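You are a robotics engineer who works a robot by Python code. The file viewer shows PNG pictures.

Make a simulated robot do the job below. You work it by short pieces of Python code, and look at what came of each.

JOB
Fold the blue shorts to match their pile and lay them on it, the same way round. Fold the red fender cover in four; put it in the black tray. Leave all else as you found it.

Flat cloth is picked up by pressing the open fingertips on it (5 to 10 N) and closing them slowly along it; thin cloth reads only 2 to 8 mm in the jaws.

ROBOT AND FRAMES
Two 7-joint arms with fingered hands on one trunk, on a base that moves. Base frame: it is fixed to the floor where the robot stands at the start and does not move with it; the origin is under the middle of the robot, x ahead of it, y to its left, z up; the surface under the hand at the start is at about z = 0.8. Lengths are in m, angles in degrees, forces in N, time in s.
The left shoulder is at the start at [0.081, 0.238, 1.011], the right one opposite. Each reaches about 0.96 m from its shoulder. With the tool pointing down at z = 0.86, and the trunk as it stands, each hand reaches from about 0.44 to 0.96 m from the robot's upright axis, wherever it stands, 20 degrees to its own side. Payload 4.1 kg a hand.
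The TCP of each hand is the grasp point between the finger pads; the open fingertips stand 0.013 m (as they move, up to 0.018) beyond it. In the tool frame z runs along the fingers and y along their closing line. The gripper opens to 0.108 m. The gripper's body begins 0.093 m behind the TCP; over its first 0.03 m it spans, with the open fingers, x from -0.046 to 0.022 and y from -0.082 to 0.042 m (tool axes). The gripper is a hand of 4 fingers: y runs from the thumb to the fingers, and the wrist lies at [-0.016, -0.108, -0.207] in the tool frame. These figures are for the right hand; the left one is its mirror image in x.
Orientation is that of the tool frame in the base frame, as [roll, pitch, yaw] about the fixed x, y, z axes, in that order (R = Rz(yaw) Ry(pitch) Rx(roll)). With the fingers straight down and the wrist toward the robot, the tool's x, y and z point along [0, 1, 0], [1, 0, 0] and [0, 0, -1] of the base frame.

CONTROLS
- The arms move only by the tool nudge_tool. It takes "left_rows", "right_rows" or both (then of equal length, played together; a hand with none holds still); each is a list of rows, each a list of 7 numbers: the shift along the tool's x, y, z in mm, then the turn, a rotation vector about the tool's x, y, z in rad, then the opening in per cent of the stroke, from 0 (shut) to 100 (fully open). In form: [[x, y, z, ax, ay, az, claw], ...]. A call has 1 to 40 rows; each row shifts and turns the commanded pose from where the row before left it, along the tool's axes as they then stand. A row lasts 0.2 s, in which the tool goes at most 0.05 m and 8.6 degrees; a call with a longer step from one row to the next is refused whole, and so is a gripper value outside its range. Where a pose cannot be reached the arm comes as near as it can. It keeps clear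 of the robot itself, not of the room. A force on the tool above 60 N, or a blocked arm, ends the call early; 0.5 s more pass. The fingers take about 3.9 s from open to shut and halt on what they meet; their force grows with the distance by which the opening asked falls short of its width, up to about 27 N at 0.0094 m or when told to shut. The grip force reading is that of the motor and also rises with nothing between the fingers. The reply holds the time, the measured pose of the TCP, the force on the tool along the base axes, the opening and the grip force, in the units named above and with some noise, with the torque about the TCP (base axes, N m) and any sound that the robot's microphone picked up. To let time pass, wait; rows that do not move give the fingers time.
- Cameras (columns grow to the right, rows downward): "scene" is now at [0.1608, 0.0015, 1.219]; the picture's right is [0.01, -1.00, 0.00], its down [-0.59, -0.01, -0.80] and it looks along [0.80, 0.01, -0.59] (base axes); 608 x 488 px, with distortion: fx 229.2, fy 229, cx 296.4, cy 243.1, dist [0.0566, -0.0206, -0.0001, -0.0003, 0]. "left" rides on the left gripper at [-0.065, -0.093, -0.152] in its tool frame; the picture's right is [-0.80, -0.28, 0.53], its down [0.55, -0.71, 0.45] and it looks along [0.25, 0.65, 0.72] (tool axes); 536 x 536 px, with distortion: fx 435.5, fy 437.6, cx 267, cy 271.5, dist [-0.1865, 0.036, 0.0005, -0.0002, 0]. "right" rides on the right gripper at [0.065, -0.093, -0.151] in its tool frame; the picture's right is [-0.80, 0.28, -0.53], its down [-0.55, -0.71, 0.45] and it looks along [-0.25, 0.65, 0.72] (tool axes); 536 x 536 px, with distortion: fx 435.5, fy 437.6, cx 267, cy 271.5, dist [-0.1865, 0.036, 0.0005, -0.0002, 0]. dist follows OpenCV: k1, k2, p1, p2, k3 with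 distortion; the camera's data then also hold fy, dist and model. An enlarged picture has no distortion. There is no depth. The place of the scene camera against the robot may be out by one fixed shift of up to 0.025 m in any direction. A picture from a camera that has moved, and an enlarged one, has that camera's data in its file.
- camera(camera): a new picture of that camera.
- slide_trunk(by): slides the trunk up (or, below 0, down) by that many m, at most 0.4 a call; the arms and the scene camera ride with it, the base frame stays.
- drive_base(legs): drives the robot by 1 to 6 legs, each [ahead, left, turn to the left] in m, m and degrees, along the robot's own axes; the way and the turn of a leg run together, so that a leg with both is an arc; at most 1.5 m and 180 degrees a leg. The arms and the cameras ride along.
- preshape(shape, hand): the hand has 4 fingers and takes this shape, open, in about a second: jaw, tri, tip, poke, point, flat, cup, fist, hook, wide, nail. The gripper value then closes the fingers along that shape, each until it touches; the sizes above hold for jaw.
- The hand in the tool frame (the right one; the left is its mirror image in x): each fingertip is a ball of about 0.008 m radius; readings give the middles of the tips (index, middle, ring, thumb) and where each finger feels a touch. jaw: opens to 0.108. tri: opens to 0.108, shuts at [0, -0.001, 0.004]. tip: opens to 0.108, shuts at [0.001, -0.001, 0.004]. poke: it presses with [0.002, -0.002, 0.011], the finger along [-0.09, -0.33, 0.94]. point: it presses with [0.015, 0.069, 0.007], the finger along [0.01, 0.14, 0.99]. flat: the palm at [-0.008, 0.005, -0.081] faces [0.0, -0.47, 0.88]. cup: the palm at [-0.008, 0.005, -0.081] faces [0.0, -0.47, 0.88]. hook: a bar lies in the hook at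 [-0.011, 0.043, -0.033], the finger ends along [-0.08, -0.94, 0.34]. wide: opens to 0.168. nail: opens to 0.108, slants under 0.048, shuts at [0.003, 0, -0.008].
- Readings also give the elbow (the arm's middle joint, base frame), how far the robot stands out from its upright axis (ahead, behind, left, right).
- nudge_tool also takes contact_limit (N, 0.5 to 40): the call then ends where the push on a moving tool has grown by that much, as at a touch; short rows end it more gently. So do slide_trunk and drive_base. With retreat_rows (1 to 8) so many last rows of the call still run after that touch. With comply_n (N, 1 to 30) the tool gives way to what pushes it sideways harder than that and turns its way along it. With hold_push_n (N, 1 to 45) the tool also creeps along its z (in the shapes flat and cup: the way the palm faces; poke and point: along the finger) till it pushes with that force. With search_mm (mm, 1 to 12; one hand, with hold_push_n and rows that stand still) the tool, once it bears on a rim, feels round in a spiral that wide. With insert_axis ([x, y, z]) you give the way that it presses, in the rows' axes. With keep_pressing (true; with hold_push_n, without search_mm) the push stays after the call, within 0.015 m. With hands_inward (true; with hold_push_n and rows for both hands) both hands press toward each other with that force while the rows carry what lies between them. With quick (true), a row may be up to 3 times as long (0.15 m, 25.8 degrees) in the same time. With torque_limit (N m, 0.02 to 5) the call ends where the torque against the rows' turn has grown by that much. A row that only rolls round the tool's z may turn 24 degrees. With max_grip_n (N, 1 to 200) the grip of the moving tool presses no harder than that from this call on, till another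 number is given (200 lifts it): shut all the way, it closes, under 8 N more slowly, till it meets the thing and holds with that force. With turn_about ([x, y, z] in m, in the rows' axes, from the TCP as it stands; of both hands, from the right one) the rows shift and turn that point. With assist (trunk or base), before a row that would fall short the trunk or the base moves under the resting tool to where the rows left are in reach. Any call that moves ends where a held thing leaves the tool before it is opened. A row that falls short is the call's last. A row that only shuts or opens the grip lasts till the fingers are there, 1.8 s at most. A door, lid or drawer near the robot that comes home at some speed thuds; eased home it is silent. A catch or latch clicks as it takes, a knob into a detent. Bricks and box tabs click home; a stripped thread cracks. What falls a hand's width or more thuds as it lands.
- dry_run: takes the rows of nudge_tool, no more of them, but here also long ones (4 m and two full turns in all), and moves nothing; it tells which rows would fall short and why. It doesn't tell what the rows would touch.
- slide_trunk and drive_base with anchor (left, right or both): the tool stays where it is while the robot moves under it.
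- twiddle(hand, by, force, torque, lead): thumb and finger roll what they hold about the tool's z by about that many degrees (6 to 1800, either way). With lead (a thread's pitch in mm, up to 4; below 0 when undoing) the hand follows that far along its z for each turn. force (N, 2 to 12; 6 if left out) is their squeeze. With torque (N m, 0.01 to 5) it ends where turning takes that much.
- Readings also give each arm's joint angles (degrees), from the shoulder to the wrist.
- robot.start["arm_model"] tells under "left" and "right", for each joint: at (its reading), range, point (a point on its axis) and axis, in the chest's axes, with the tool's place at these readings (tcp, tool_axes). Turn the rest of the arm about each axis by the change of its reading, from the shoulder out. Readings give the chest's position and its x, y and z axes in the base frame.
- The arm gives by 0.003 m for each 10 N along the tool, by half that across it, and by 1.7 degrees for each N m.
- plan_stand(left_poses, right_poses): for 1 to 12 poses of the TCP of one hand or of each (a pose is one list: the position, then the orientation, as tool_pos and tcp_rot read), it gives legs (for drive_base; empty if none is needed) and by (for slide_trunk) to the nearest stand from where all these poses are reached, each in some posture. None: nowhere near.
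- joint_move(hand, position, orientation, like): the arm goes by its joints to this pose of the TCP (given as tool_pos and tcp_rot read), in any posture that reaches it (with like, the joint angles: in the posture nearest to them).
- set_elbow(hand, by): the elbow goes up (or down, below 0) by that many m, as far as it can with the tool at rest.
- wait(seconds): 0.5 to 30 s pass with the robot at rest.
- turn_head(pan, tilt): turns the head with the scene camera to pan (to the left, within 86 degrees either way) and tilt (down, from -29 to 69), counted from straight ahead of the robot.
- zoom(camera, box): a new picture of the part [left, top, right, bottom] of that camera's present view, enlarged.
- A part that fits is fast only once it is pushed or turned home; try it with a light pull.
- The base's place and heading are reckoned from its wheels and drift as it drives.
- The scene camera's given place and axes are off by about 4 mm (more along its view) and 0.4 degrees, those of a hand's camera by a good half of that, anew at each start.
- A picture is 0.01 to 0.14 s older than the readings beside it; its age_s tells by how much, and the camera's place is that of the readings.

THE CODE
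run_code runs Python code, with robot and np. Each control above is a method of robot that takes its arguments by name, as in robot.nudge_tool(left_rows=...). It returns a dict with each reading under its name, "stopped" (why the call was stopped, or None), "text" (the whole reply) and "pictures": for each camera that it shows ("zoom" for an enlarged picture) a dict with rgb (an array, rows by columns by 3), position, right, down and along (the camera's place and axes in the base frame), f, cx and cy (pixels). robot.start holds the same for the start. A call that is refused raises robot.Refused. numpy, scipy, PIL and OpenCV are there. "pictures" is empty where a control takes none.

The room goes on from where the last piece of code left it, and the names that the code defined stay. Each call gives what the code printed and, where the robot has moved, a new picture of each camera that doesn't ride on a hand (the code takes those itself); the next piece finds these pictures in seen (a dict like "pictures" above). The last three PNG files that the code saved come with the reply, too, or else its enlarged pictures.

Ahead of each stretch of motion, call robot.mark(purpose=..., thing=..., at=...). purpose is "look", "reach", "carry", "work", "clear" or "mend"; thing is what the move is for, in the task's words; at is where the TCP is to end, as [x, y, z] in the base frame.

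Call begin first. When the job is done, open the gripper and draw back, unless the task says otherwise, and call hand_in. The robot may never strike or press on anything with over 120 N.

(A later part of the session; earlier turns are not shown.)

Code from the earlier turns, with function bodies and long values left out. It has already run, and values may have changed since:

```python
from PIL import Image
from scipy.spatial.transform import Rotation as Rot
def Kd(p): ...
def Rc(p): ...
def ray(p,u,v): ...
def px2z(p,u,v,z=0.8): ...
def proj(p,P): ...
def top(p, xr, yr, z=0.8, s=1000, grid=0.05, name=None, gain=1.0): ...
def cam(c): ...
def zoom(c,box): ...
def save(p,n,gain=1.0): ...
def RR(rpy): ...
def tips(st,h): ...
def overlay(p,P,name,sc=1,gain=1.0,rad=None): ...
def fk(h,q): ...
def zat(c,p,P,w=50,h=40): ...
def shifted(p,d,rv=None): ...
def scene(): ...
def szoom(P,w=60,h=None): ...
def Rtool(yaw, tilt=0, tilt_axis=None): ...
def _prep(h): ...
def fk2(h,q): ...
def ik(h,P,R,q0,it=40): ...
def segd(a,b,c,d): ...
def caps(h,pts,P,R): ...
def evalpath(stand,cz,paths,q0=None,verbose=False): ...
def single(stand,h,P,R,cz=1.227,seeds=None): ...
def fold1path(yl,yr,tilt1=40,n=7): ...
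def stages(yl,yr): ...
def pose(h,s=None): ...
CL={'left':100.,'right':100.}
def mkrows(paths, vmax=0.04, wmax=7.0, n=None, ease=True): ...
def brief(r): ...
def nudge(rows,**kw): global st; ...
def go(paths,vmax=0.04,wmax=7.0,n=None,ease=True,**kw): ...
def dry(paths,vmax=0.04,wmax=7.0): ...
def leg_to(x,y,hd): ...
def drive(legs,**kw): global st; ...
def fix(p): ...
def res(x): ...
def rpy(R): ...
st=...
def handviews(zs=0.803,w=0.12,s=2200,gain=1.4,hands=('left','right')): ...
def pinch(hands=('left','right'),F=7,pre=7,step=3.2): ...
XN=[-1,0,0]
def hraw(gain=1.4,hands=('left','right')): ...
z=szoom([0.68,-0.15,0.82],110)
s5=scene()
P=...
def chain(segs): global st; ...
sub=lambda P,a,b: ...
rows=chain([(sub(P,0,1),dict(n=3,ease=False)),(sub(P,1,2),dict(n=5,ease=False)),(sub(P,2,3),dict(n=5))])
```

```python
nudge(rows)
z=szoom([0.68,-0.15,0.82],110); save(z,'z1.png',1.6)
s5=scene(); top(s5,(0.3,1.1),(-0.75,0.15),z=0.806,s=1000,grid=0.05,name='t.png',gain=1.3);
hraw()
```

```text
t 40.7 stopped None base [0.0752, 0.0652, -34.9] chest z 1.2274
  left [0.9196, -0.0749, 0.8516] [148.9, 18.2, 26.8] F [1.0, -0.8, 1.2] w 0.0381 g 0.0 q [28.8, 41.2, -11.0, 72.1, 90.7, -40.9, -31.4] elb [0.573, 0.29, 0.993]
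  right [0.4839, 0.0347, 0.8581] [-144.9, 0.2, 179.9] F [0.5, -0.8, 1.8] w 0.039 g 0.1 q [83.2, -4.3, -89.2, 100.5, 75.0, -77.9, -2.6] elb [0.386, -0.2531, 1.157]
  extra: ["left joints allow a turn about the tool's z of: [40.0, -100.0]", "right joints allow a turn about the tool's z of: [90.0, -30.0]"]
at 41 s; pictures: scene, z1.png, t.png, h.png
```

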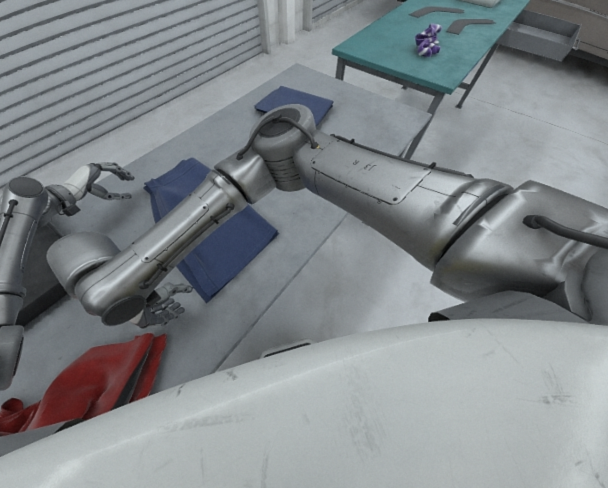

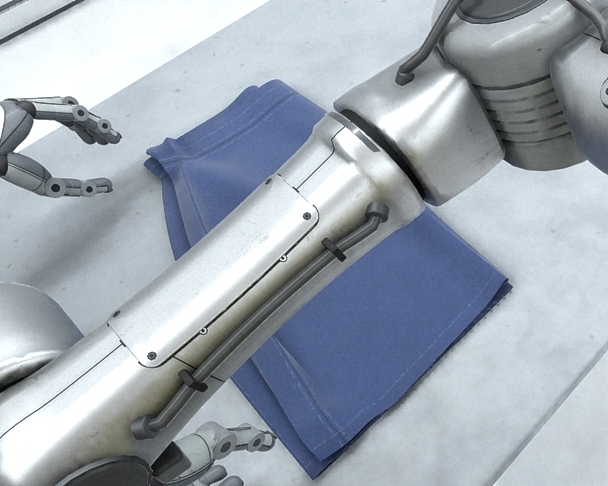

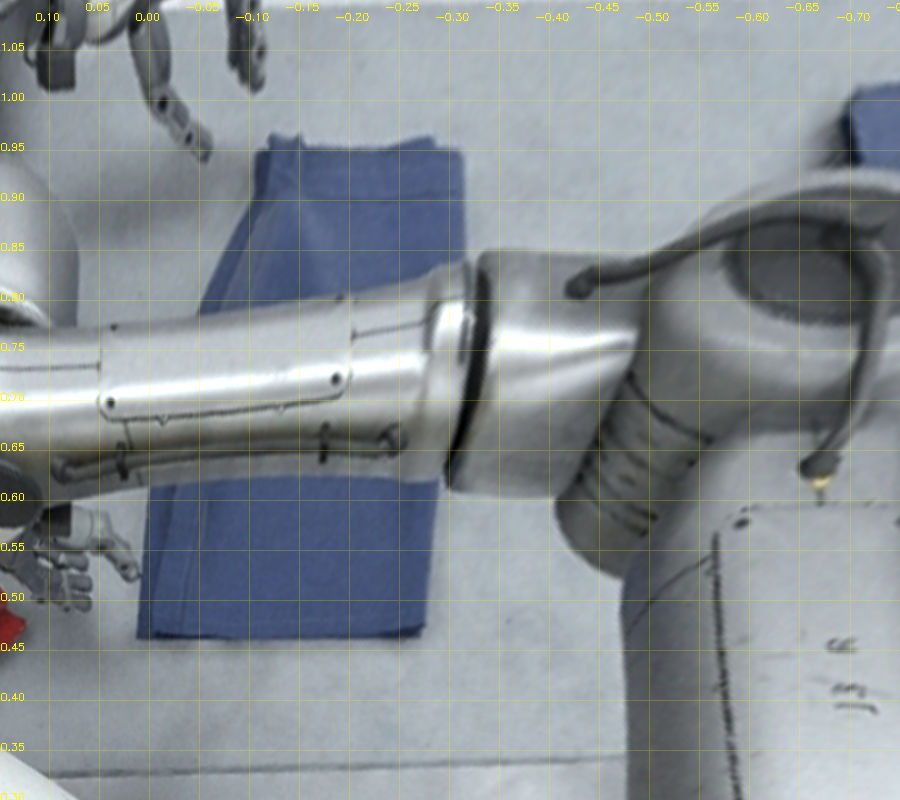

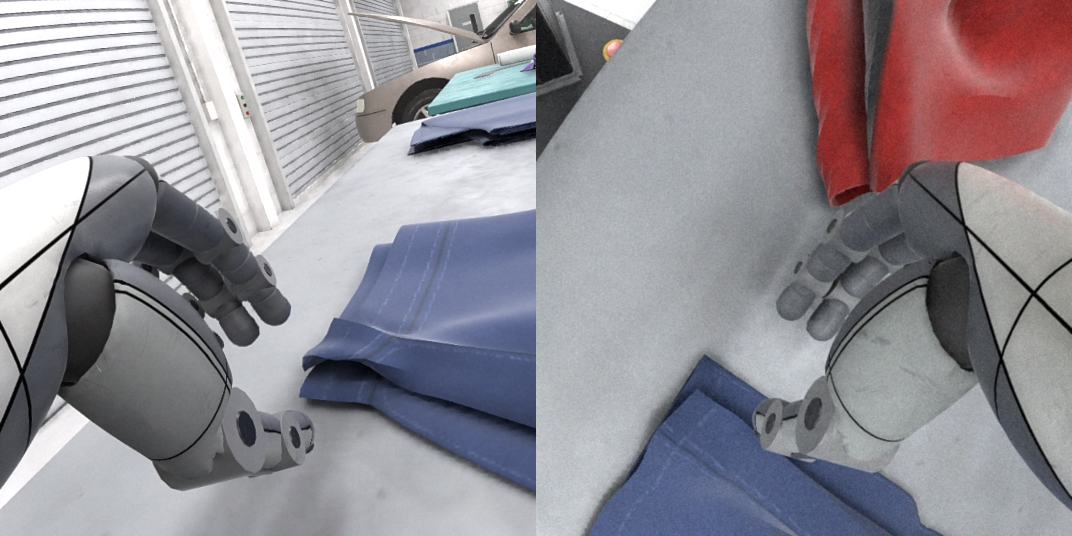

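```python
def rel2w(p,stand=None):
    x,y,hd=stand or st['robot x, y, heading']; return Rot.from_euler('z',hd,degrees=True).apply(p)+[x,y,0]
hd=st['robot x, y, heading'][2]
robot.mark(purpose='reach',thing='blue shorts, waistband',at=[0.84,-0.31,1.0])
P=dict(left=[([0.89,-0.08,0.94],Rtool(-60,18,XN),50),(rel2w([0.73,0.13,1.0]),Rtool(-30+hd),66)],
       right=[([0.53,-0.09,0.97],Rtool(50,15,XN),50),(rel2w([0.73,-0.13,1.0]),Rtool(8+hd),66)])
rows=mkrows(P,vmax=0.045,wmax=8); d=robot.dry_run(**rows); print(d['text'])
if 'every row is in reach' in d['text']:
    nudge(rows)
    drive([leg_to(0.085,-0.21,0)])
    st=robot.turn_head(pan=0,tilt=50)
    z=szoom([0.68,-0.17,0.81],110); save(z,'z1.png',1.6)
    s5=scene(); top(s5,(0.3,1.1),(-0.75,0.15),z=0.806,s=1000,grid=0.05,name='t.png',gain=1.3);
    hraw()
```

```text
every row is in reach
left fingertips at the last pose, as now bent (base frame): [[0.752, -0.276, 0.995], [0.769, -0.268, 0.995], [0.785, -0.261, 0.999], [0.738, -0.222, 0.996]]
right fingertips at the last pose, as now bent (base frame): [[0.626, -0.464, 0.995], [0.618, -0.481, 0.995], [0.61, -0.496, 0.999], [0.573, -0.449, 0.996]]
t 45.7 stopped None base [0.0752, 0.0652, -34.9] chest z 1.2264
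  left [0.7479, -0.2478, 0.999] [-179.8, -0.2, 25.3] F [0.6, -0.3, 0.4] w 0.0701 g 0.0 q [54.0, 37.3, -39.2, 99.2, 49.7, -78.4, 26.0] elb [0.634, 0.166, 1.081]
  right [0.5986, -0.4593, 0.9994] [-179.7, 0.0, 62.9] F [0.5, 0.2, 1.1] w 0.0694 g 0.1 q [65.7, 46.6, -62.5, 103.2, 46.6, -74.5, 62.9] elb [0.17, -0.525, 1.163]
  extra: ["left joints allow a turn about the tool's z of: [100.0, -160.0]", "right joints allow a turn about the tool's z of: [140.0, -130.0]"]
t 47.9 stopped None base [0.0864, -0.2054, 0.2] chest z 1.2264
  left [0.8143, -0.0754, 0.9994] [-179.8, -0.2, 60.4] F [0.3, 0.3, 0.6] w 0.0704 g 0.2 q [54.0, 37.3, -39.2, 99.3, 49.7, -78.4, 26.0] elb [0.484, 0.198, 1.081]
  right [0.8135, -0.3345, 1.0002] [-179.8, 0.1, 98.0] F [-1.9, -0.1, 0.1] w 0.0694 g 0.0 q [65.8, 46.6, -62.5, 103.3, 46.6, -74.5, 62.9] elb [0.501, -0.635, 1.163]
at 49 s; pictures: scene, z1.png, t.png, h.png
```

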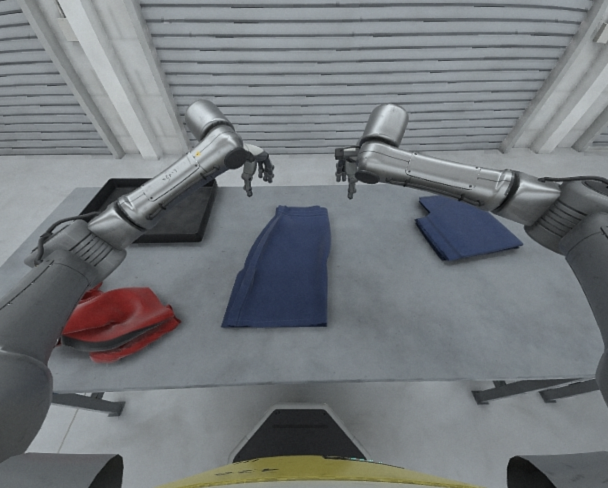

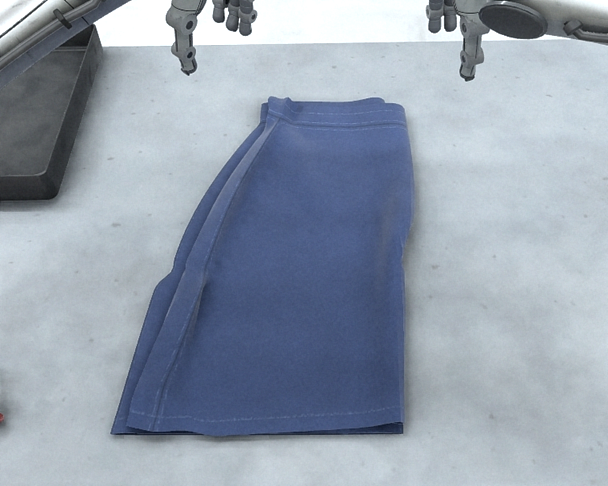

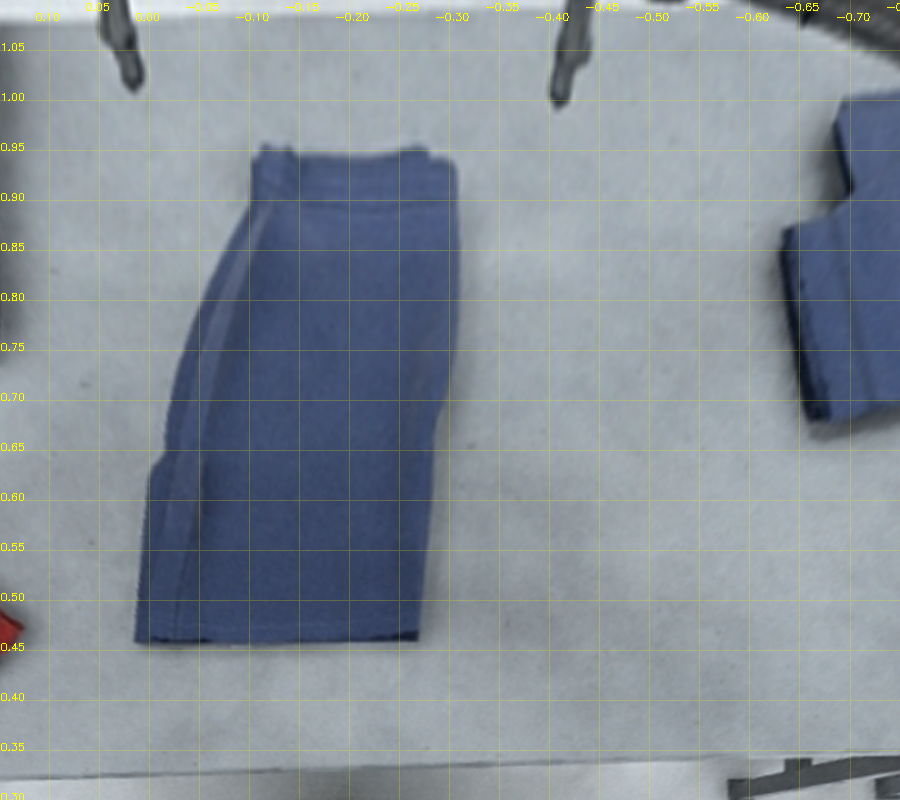

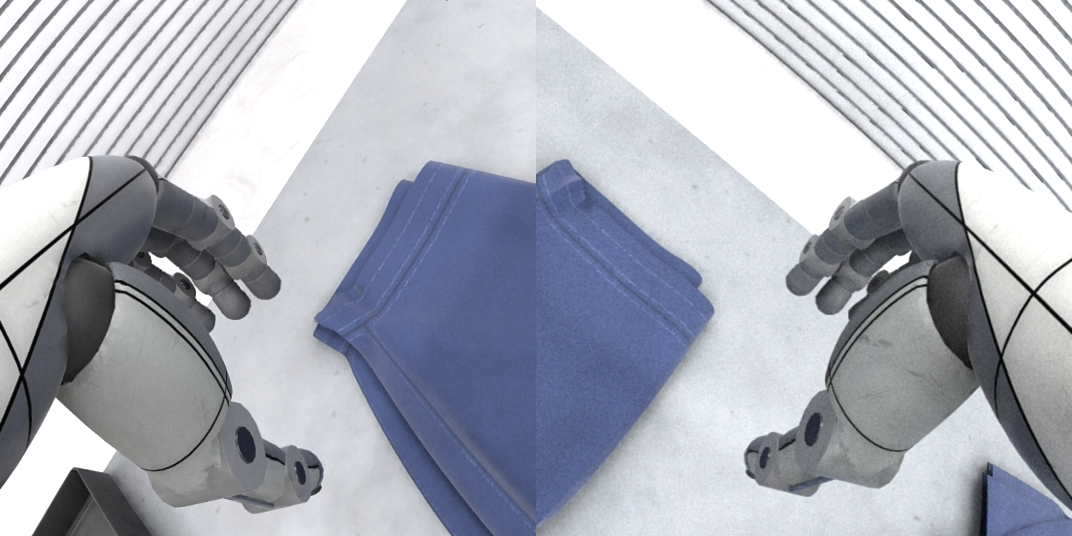

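```python
za=szoom([0.5,-0.13,0.81],62); save(za,'z1.png',1.7)
zb_=szoom([0.86,-0.2,0.81],45); save(zb_,'z2.png',1.7)
a=zat('left',hc_left,[0.92,-0.2,0.81],120,120); b=zat('right',hc_right,[0.92,-0.22,0.81],120,120)
Image.fromarray(np.clip(np.hstack([a['rgb'],b['rgb']])*1.5,0,255).astype(np.uint8)).save('h.png')
```

```text
at 49 s; pictures: z1.png, z2.png, h.png
```

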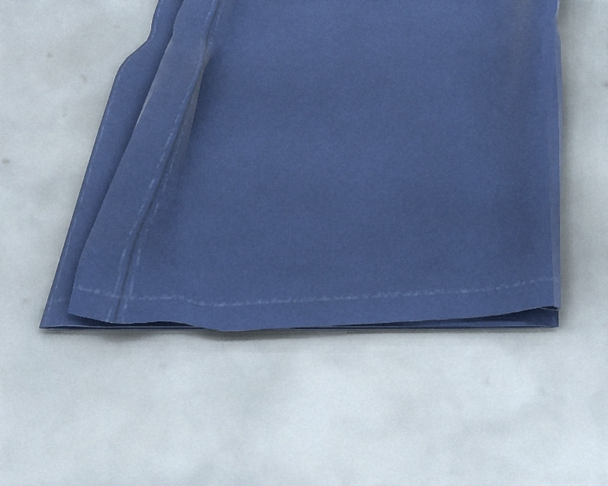

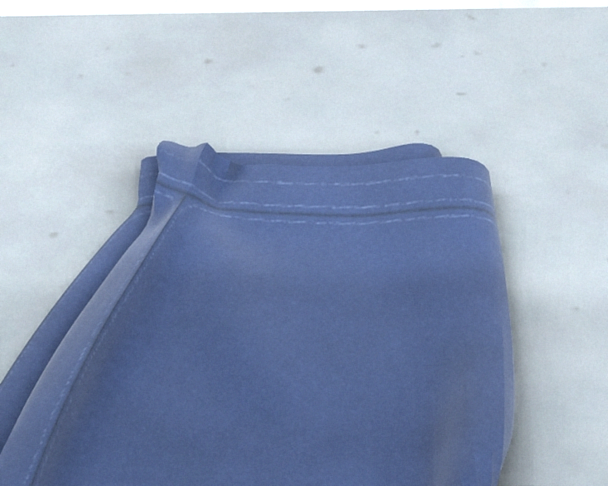

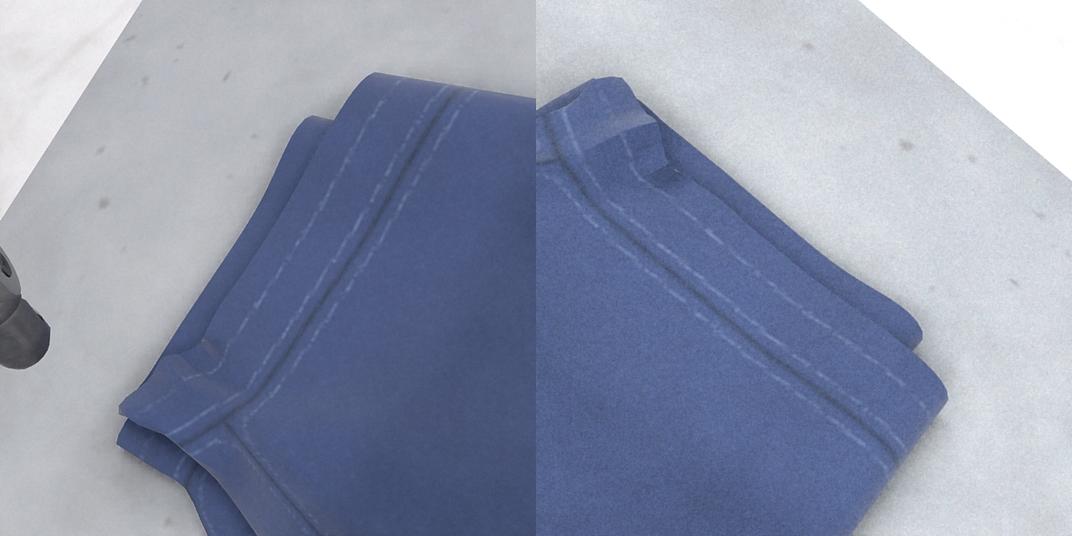

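```python
robot.mark(purpose='work',thing='blue shorts, smoothing the top panel',at=[0.64,-0.08,0.82])
go(dict(left=[([0.68,-0.125,0.89],Rtool(-12),90),([0.64,-0.125,0.828],Rtool(-6),100)]))
nudge(dict(left_rows=[[0,0,0,0,0,0,100]]*6),hold_push_n=2)
print(st['left_fingertips'])
za=szoom([0.62,-0.13,0.81],85); save(za,'z1.png',1.7)
hraw(hands=('left',))
```

```text
rows 9
t 51.3 stopped None base [0.0865, -0.2056, 0.1] chest z 1.2268
  left [0.6401, -0.1248, 0.8278] [179.9, 0.0, 84.2] F [-0.1, 0.7, 0.9] w 0.1062 g 0.1 q [28.7, 29.1, -54.8, 118.8, 7.9, -88.9, 62.3] elb [0.365, 0.18, 0.935]
  right [0.8142, -0.3355, 0.9993] [-179.7, 0.0, 98.0] F [-1.1, 0.4, 0.4] w 0.0694 g 0.1 q [65.7, 46.6, -62.5, 103.1, 46.6, -74.4, 62.9] elb [0.501, -0.635, 1.163]
  extra: ["left joints allow a turn about the tool's z of: [260.0, -40.0]"]
t 52.9 stopped None base [0.0865, -0.2056, 0.1] chest z 1.2268
  left [0.6398, -0.1251, 0.8259] [179.9, 0.0, 84.2] F [-0.1, 0.6, 1.1] w 0.1075 g 0.2 q [28.6, 29.0, -54.9, 118.6, 7.8, -88.7, 62.3] elb [0.364, 0.18, 0.934]
  right [0.8142, -0.3356, 0.9994] [-179.7, 0.0, 98.0] F [-1.1, 0.3, 0.4] w 0.0694 g 0.1 q [65.7, 46.6, -62.5, 103.1, 46.6, -74.4, 62.9] elb [0.501, -0.635, 1.163]
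  extra: ['left_mean force: [-0.02, 0.41, 0.9]', 'right_mean force: [-1.08, 0.34, 0.41]', "left joints allow a turn about the tool's z of: [260.0, -60.0]"]
[[-0.0088, 0.0615, 0.0033], [0.0097, 0.0615, 0.0042], [0.0279, 0.0629, -0.0002], [0.0067, -0.061, 0.002]]
at 53 s; pictures: scene, z1.png, h.png
```

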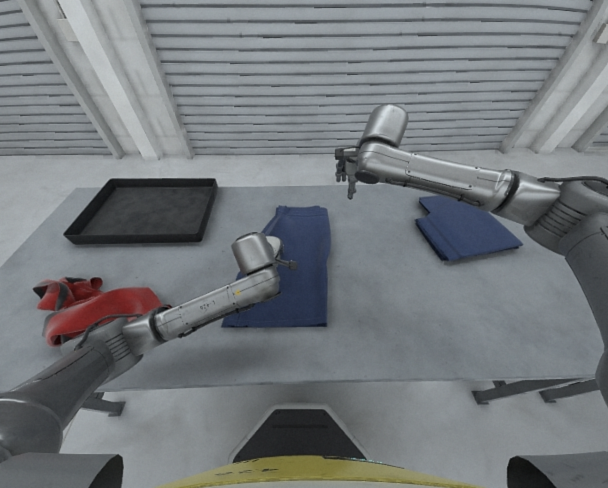

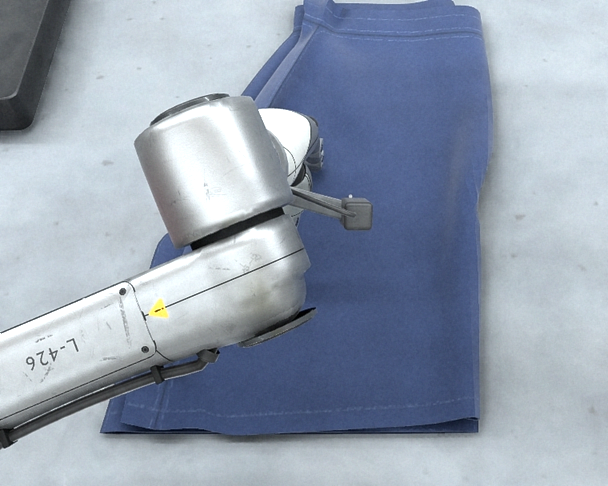

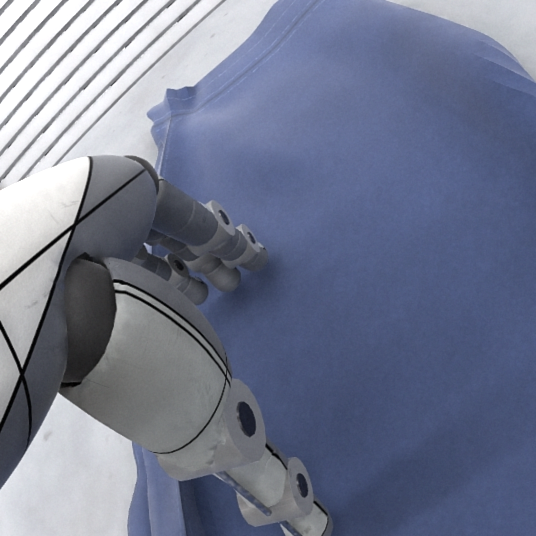

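```python
go(dict(left=[([0.64,-0.124,0.8185],Rtool(-6),100),([0.64,-0.106,0.8185],Rtool(-6),100)]),vmax=0.006)
za=szoom([0.62,-0.13,0.81],85); save(za,'z1.png',1.7)
hraw(hands=('left','right'))
```

```text
rows 7
t 54.6 stopped None base [0.0865, -0.2056, 0.1] chest z 1.2268
  left [0.64, -0.1056, 0.8188] [180.0, 0.0, 83.7] F [0.7, 0.0, -0.3] w 0.1075 g 0.0 q [27.0, 31.4, -53.9, 119.0, 8.5, -86.1, 61.0] elb [0.3541, 0.196, 0.936]
  right [0.8142, -0.3355, 0.9994] [-179.7, 0.0, 98.0] F [-1.1, 0.4, 0.4] w 0.0694 g 0.1 q [65.7, 46.6, -62.5, 103.1, 46.6, -74.4, 62.9] elb [0.501, -0.635, 1.163]
  extra: ["left joints allow a turn about the tool's z of: [260.0, -60.0]"]
at 55 s; pictures: scene, z1.png, h.png
```

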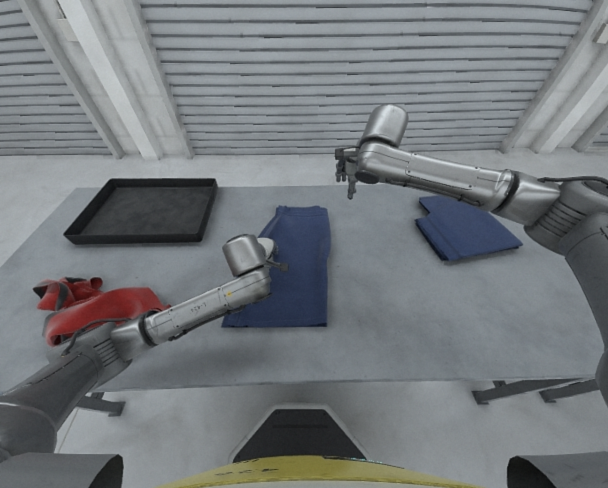

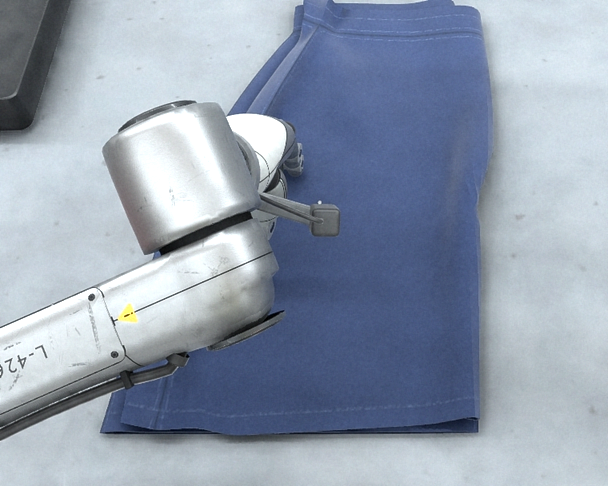

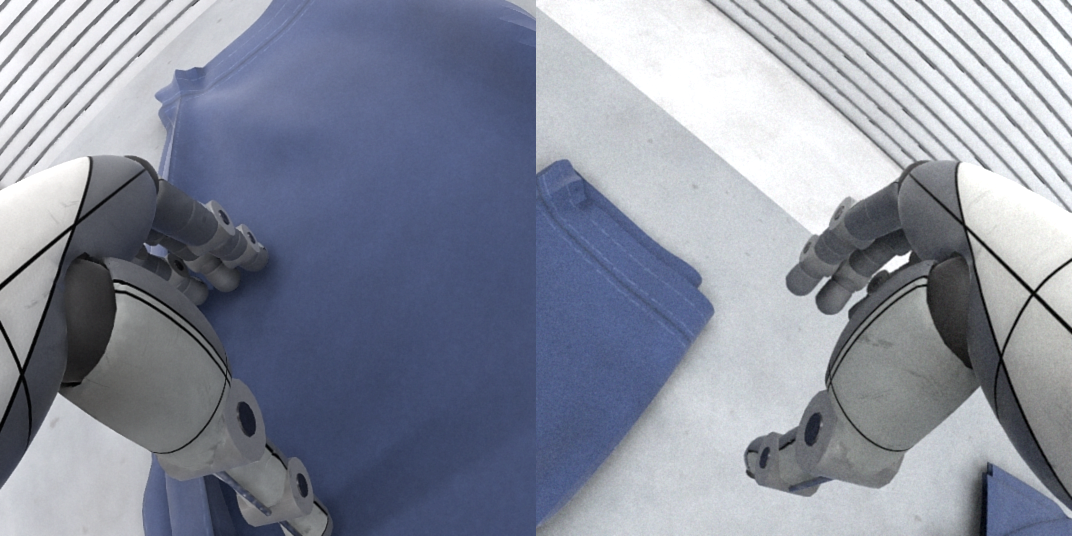

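```python
zprev=za
R0=pose('left')[1]; d=(R0.T@np.array([0,0.003,0])*1000).tolist()
nudge(dict(left_rows=[[0,0,0,0,0,0,100]]*6+[[d[0],d[1],0,0,0,0,100]]*5),hold_push_n=3)
za=szoom([0.62,-0.13,0.81],85); 
Image.fromarray(np.clip(np.hstack([zprev['rgb'],za['rgb']])*1.7,0,255).astype(np.uint8)).save('z1.png')
hraw(hands=('left','right'))
```

```text
t 57.2 stopped None base [0.0865, -0.2056, 0.1] chest z 1.2268
  left [0.6401, -0.091, 0.8153] [179.7, 0.0, 83.5] F [0.7, -1.6, 3.1] w 0.1075 g 0.1 q [25.7, 33.2, -53.0, 119.5, 8.7, -84.3, 60.3] elb [0.346, 0.208, 0.938]
  right [0.8141, -0.3356, 0.9994] [-179.7, 0.0, 98.0] F [-1.1, 0.3, 0.4] w 0.0694 g 0.2 q [65.7, 46.6, -62.5, 103.1, 46.6, -74.4, 62.9] elb [0.501, -0.635, 1.163]
  extra: ["left joints allow a turn about the tool's z of: [260.0, -60.0]"]
at 57 s; pictures: scene, z1.png, h.png
```

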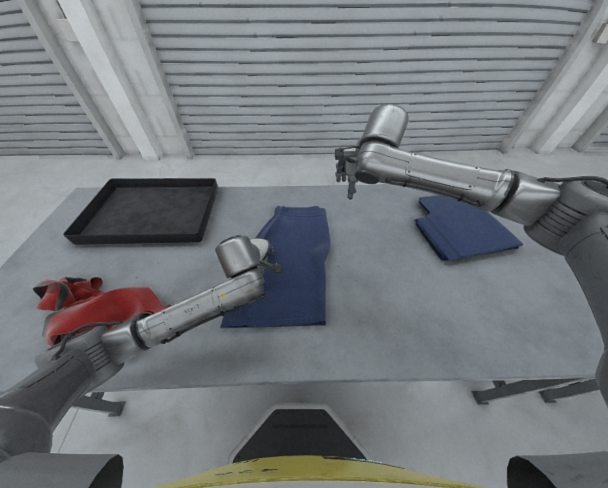

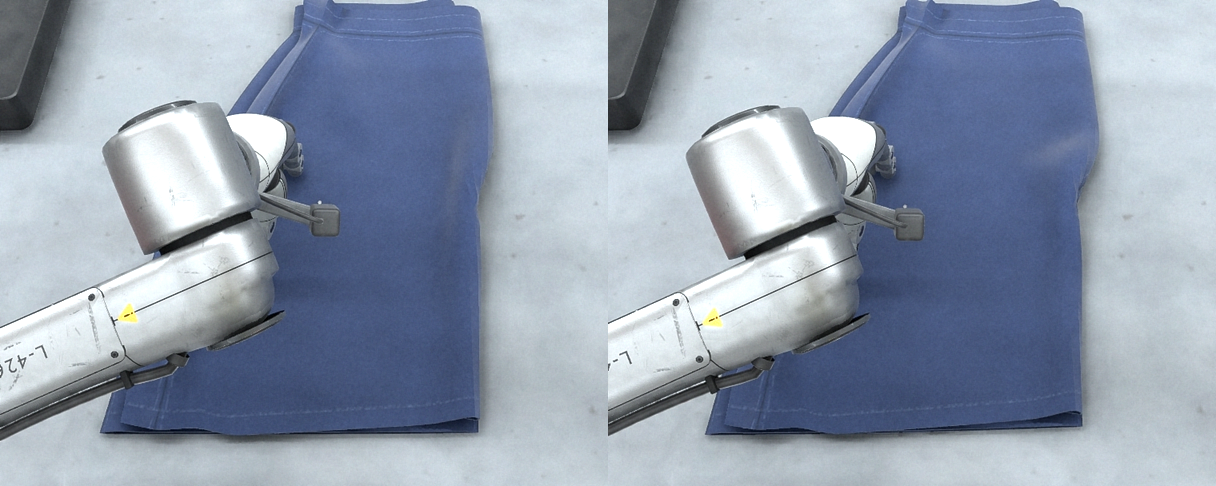

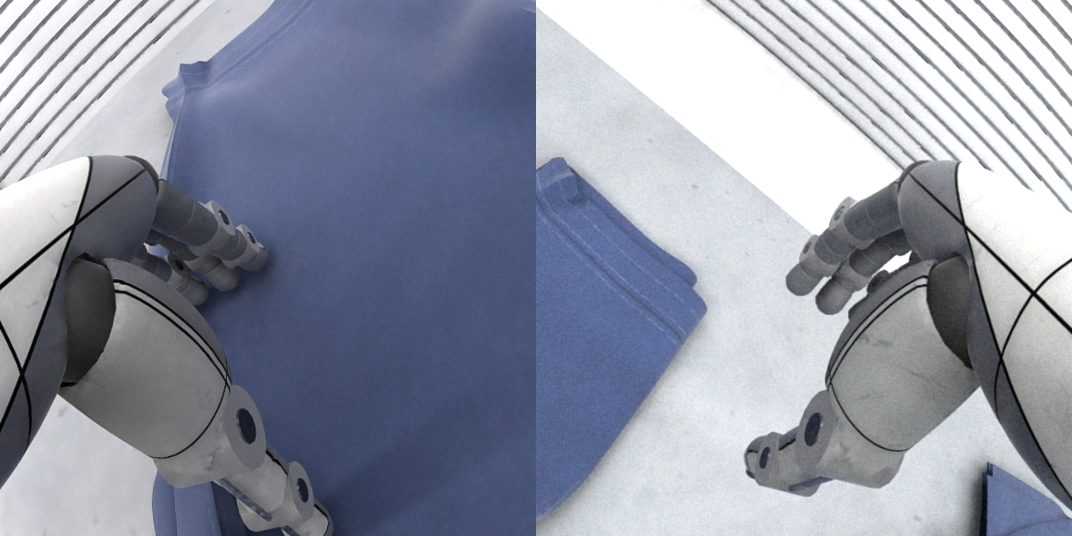

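```python
robot.mark(purpose='reach',thing='blue shorts, waistband',at=[0.90,-0.195,0.855])
P=dict(left=[([0.66,-0.093,0.87],Rtool(-7),95),([0.8,-0.105,0.9],Rtool(-12),78),([0.9,-0.122,0.86],Rtool(-15),65)],
       right=[([0.82,-0.33,0.985],Rtool(9),66),([0.865,-0.3,0.93],Rtool(12),66),([0.898,-0.268,0.86],Rtool(15),65)])
rows=mkrows(P); d=robot.dry_run(**rows); print(d['text'])
if 'every row is in reach' in d['text']:
    nudge(rows)
    handviews(zs=0.808)
    s5=scene(); top(s5,(0.3,1.1),(-0.75,0.15),z=0.806,s=1000,grid=0.05,name='t.png',gain=1.3);
```

```text
every row is in reach
left fingertips at the last pose, as now bent (base frame): [[0.958, -0.144, 0.853], [0.963, -0.125, 0.853], [0.968, -0.108, 0.857], [0.843, -0.096, 0.855]]
right fingertips at the last pose, as now bent (base frame): [[0.937, -0.248, 0.856], [0.942, -0.267, 0.857], [0.947, -0.284, 0.861], [0.858, -0.284, 0.857]]
t 60.1 stopped None base [0.0865, -0.2056, 0.1] chest z 1.2265
  left [0.9005, -0.12, 0.8575] [-179.6, -0.1, 75.5] F [-0.3, 1.1, 1.1] w 0.0701 g 0.1 q [55.6, 21.0, -48.0, 66.7, 34.0, -61.8, 34.6] elb [0.503, 0.092, 1.045]
  right [0.8979, -0.2676, 0.8602] [-179.9, 0.0, 104.9] F [-1.3, 0.0, 0.2] w 0.0694 g 0.2 q [64.2, 26.9, -68.6, 69.0, 43.2, -54.0, 48.9] elb [0.527, -0.521, 1.099]
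  extra: ["left joints allow a turn about the tool's z of: [50.0, -30.0]", "right joints allow a turn about the tool's z of: [40.0, -50.0]"]
at 60 s; pictures: scene, h.png, ht.png, t.png
```

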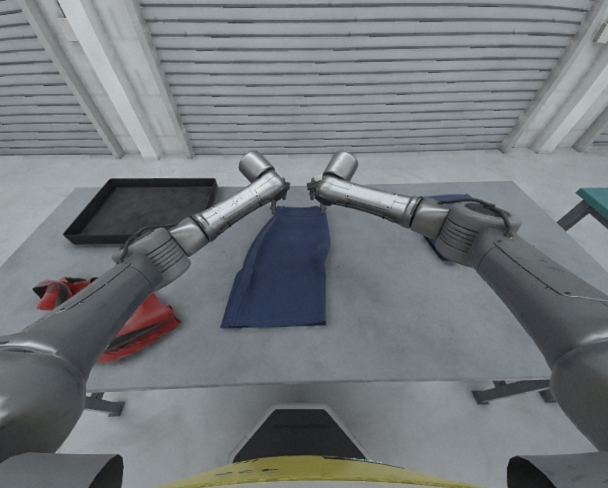

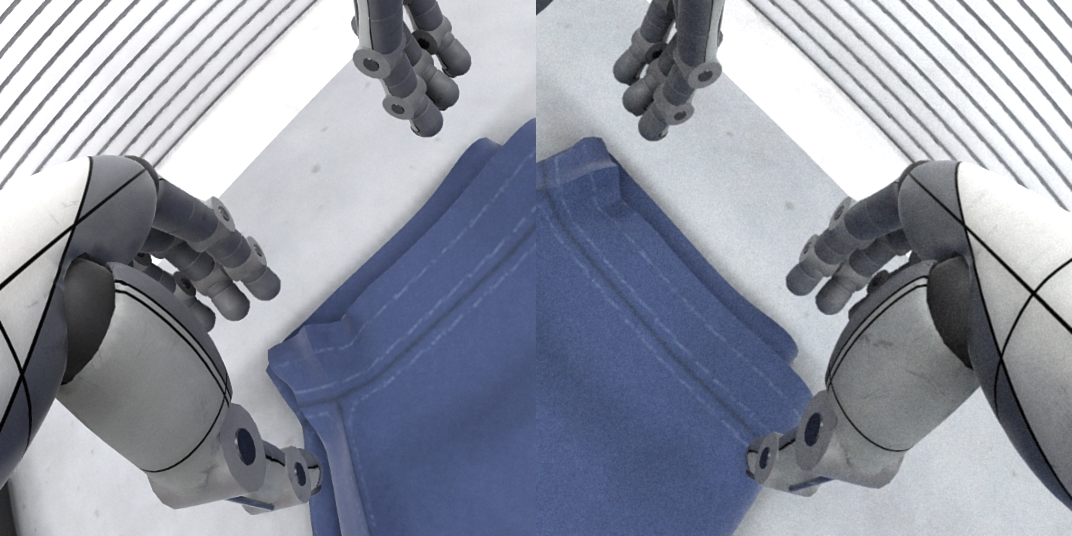

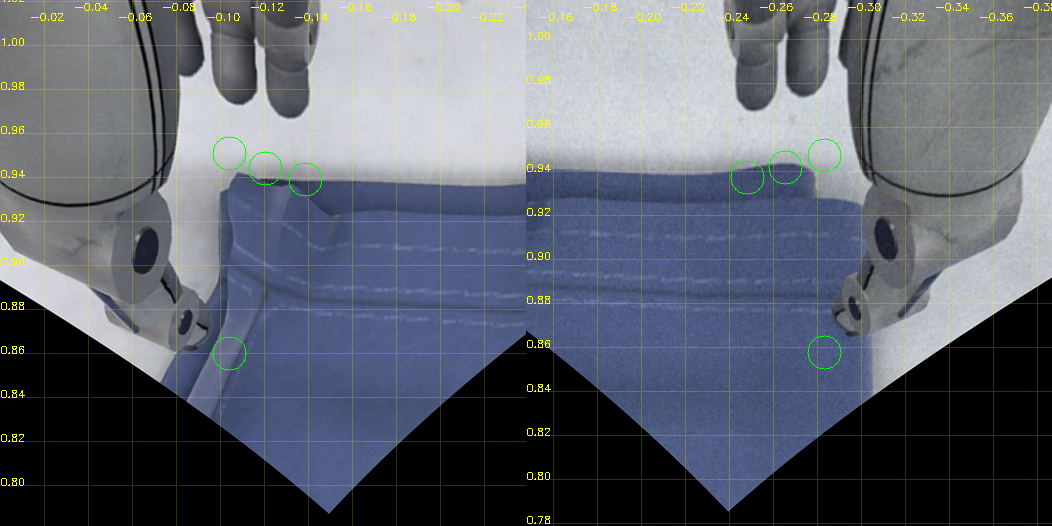

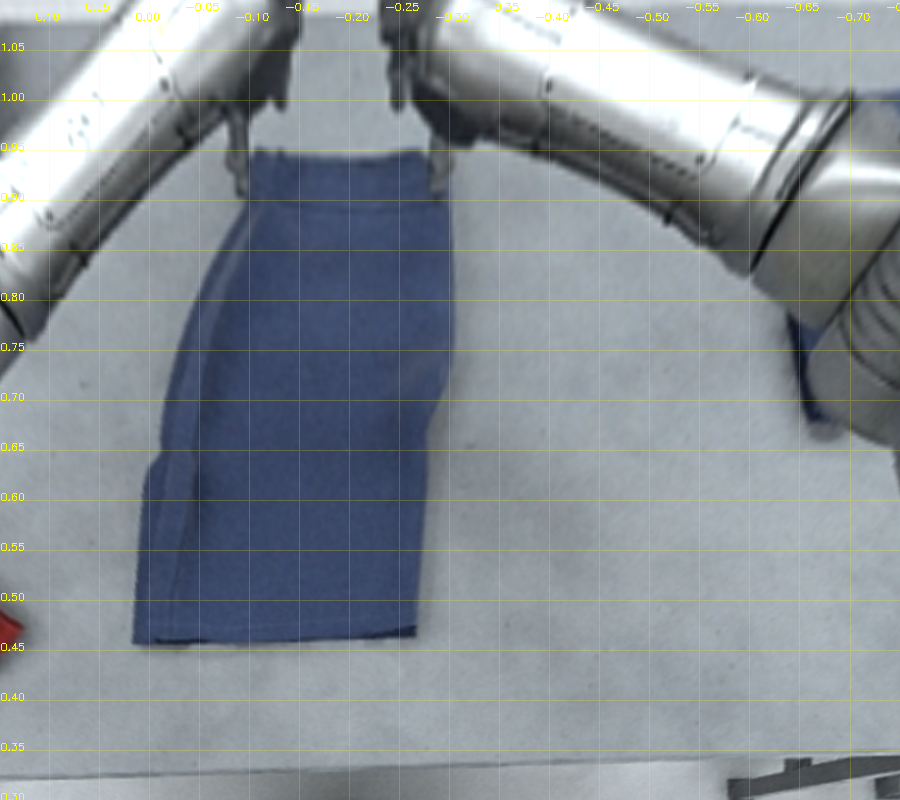

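```python
robot.mark(purpose='reach',thing='blue shorts, waistband',at=[0.884,-0.19,0.814])
P=dict(left=[([0.888,-0.124,0.838],Rtool(-21),65),([0.885,-0.125,0.821],Rtool(-22),65)],right=[([0.884,-0.26,0.838],Rtool(11),65),([0.882,-0.258,0.821],Rtool(10),65)])
rows=mkrows(P,vmax=0.015); d=robot.dry_run(**rows); print(d['text'])
if 'every row is in reach' in d['text']:
    nudge(rows)
    pinch(F=8,pre=6,step=3.4)
    hraw()
    a=zoom('left',[200,250,420,470]); b=zoom('right',[116,250,336,470])
    Image.fromarray(np.clip(np.hstack([a['rgb'],b['rgb']])*1.5,0,255).astype(np.uint8)).save('hz.png')
    s5=scene(); top(s5,(0.3,1.1),(-0.75,0.15),z=0.806,s=1000,grid=0.05,name='t.png',gain=1.3);
```

```text
every row is in reach
left fingertips at the last pose, as now bent (base frame): [[0.921, -0.149, 0.817], [0.928, -0.131, 0.817], [0.936, -0.115, 0.821], [0.847, -0.104, 0.817]]
right fingertips at the last pose, as now bent (base frame): [[0.923, -0.242, 0.817], [0.927, -0.261, 0.817], [0.93, -0.279, 0.821], [0.841, -0.271, 0.818]]
t 61.6 stopped None base [0.0865, -0.2056, 0.1] chest z 1.2263
  left [0.8853, -0.1255, 0.8206] [180.0, 0.1, 67.9] F [1.0, -0.9, 1.9] w 0.0701 g 0.1 q [52.7, 21.3, -49.3, 67.0, 36.8, -56.3, 27.1] elb [0.491, 0.099, 1.029]
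  right [0.8826, -0.2587, 0.8212] [179.9, 0.1, 100.3] F [-0.2, 0.4, 1.0] w 0.0694 g 0.1 q [61.0, 24.6, -70.3, 68.7, 36.0, -54.4, 57.6] elb [0.517, -0.513, 1.074]
  extra: ["left joints allow a turn about the tool's z of: [50.0, -30.0]", "right joints allow a turn about the tool's z of: [30.0, -60.0]"]
t 71.1 stopped None base [0.0865, -0.2056, 0.1] chest z 1.2263
  left [0.8848, -0.1277, 0.8152] [179.5, 0.2, 67.7] F [0.4, -2.8, 8.4] w 0.0122 g 26.9 q [52.4, 20.8, -49.4, 66.2, 36.5, -55.0, 26.8] elb [0.49, 0.096, 1.026]
  right [0.8824, -0.256, 0.8154] [179.4, -0.1, 100.4] F [0.6, 2.8, 9.7] w 0.0122 g 27.5 q [60.5, 23.9, -70.3, 67.5, 35.2, -53.3, 57.6] elb [0.516, -0.509, 1.069]
  extra: ['left_mean force: [0.56, -1.37, 7.32]', 'right_mean force: [-0.01, 1.75, 7.29]', "left joints allow a turn about the tool's z of: [50.0, -30.0]", "right joints allow a turn about the tool's z of: [30.0, -60.0]"]
left [[-0.0065, 0.0151, 0.0037], [0.0105, 0.0154, 0.0029], [0.0267, 0.0116, 0.0011], [-0.002, -0.0052, 0.001]]
right [[0.0086, 0.0151, 0.004], [-0.0105, 0.0151, 0.0044], [-0.0277, 0.0086, 0.0004], [0.0022, -0.0066, 0.0019]]
at 71 s; pictures: scene, h.png, hz.png, t.png
```

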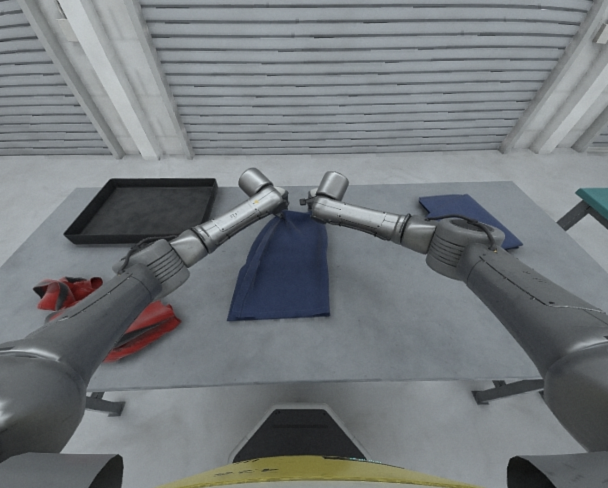

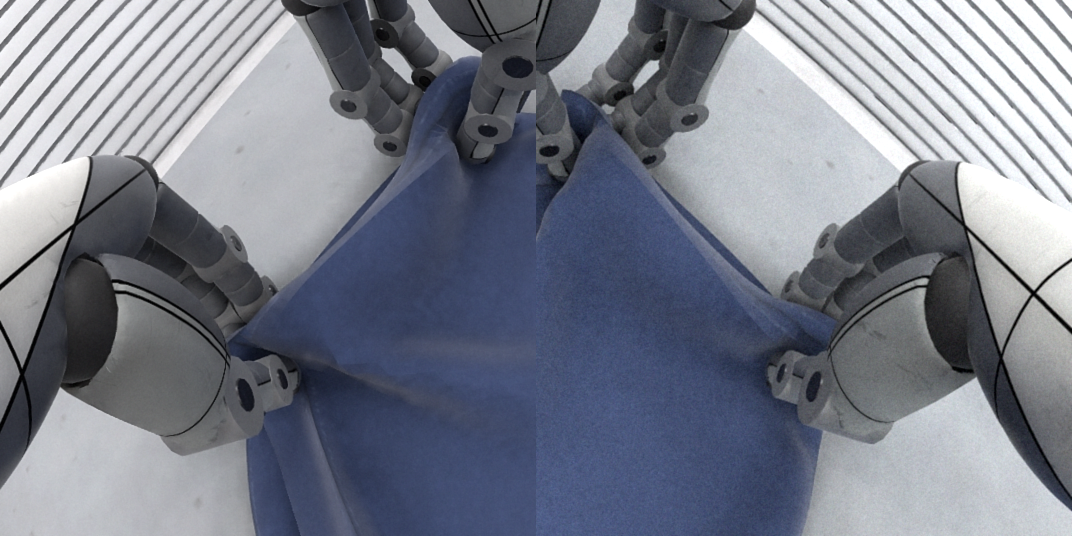

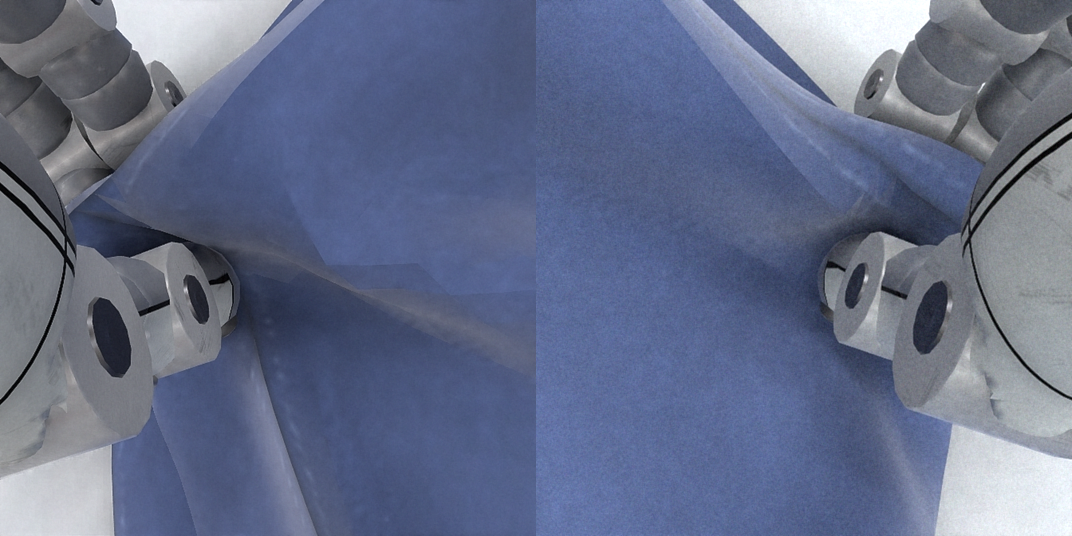

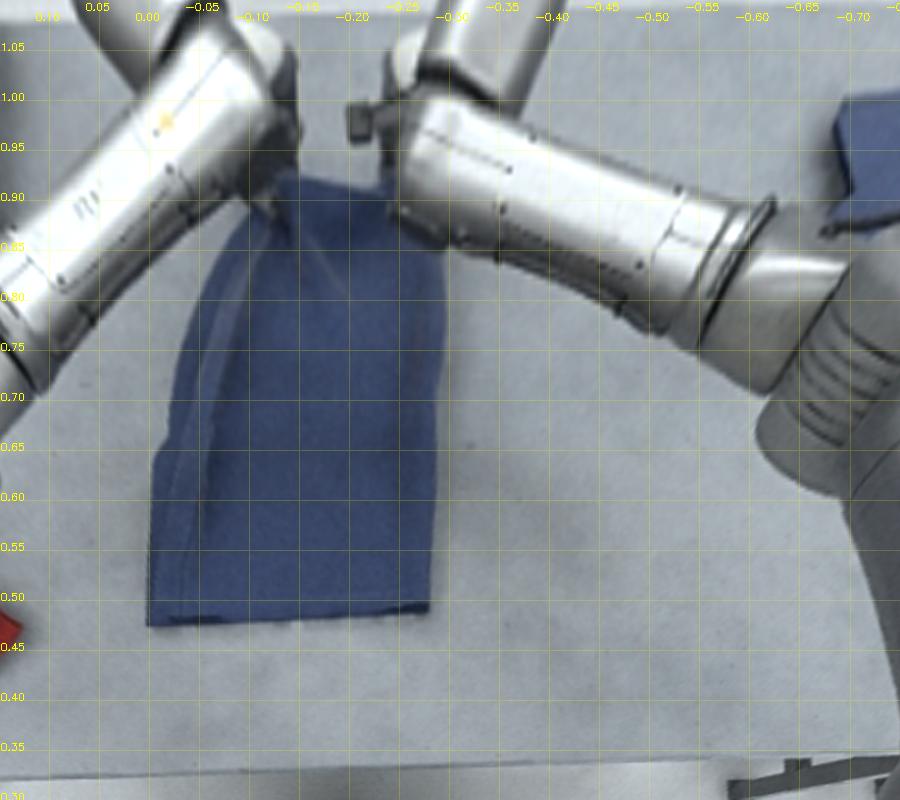

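```python
YN=[0,-1,0]
robot.mark(purpose='work',thing='blue shorts, cross fold',at=[0.785,-0.195,0.975])
P=dict(left=[([0.882,-0.126,0.845],Rtool(-22,1,YN),0),([0.848,-0.126,0.915],Rtool(-21,7,YN),0),([0.785,-0.127,0.975],Rtool(-20,14,YN),0)],
       right=[([0.88,-0.257,0.845],Rtool(10,1,YN),0),([0.848,-0.26,0.912],Rtool(10,7,YN),0),([0.787,-0.264,0.97],Rtool(10,14,YN),0)])
rows=mkrows(P,vmax=0.02); d=robot.dry_run(**rows); print(d['text'])
if 'every row is in reach' in d['text']:
    nudge(rows)
    hraw()
    za=szoom([0.7,-0.17,0.88],100); save(za,'z1.png',1.7)
```

```text
every row is in reach
left fingertips at the last pose, as now bent (base frame): [[0.799, -0.136, 0.97], [0.804, -0.12, 0.973], [0.805, -0.103, 0.975], [0.781, -0.125, 0.969]]
right fingertips at the last pose, as now bent (base frame): [[0.802, -0.254, 0.965], [0.805, -0.272, 0.966], [0.801, -0.29, 0.97], [0.781, -0.265, 0.964]]
t 74.2 stopped None base [0.0865, -0.2056, 0.1] chest z 1.2262
  left [0.7857, -0.1277, 0.9707] [167.0, -4.5, 70.4] F [1.1, -5.1, -0.8] w 0.0077 g 26.8 q [45.1, 31.5, -45.3, 109.7, 19.8, -76.9, 43.7] elb [0.454, 0.176, 1.015]
  right [0.7874, -0.2627, 0.9658] [166.6, 2.3, 99.7] F [-1.2, 5.7, -0.3] w 0.007 g 27.0 q [58.3, 38.7, -66.0, 109.1, 19.9, -76.0, 72.6] elb [0.495, -0.604, 1.095]
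  extra: ["left joints allow a turn about the tool's z of: [220.0, -30.0]", "right joints allow a turn about the tool's z of: [40.0, -230.0]"]
at 74 s; pictures: scene, h.png, z1.png
```

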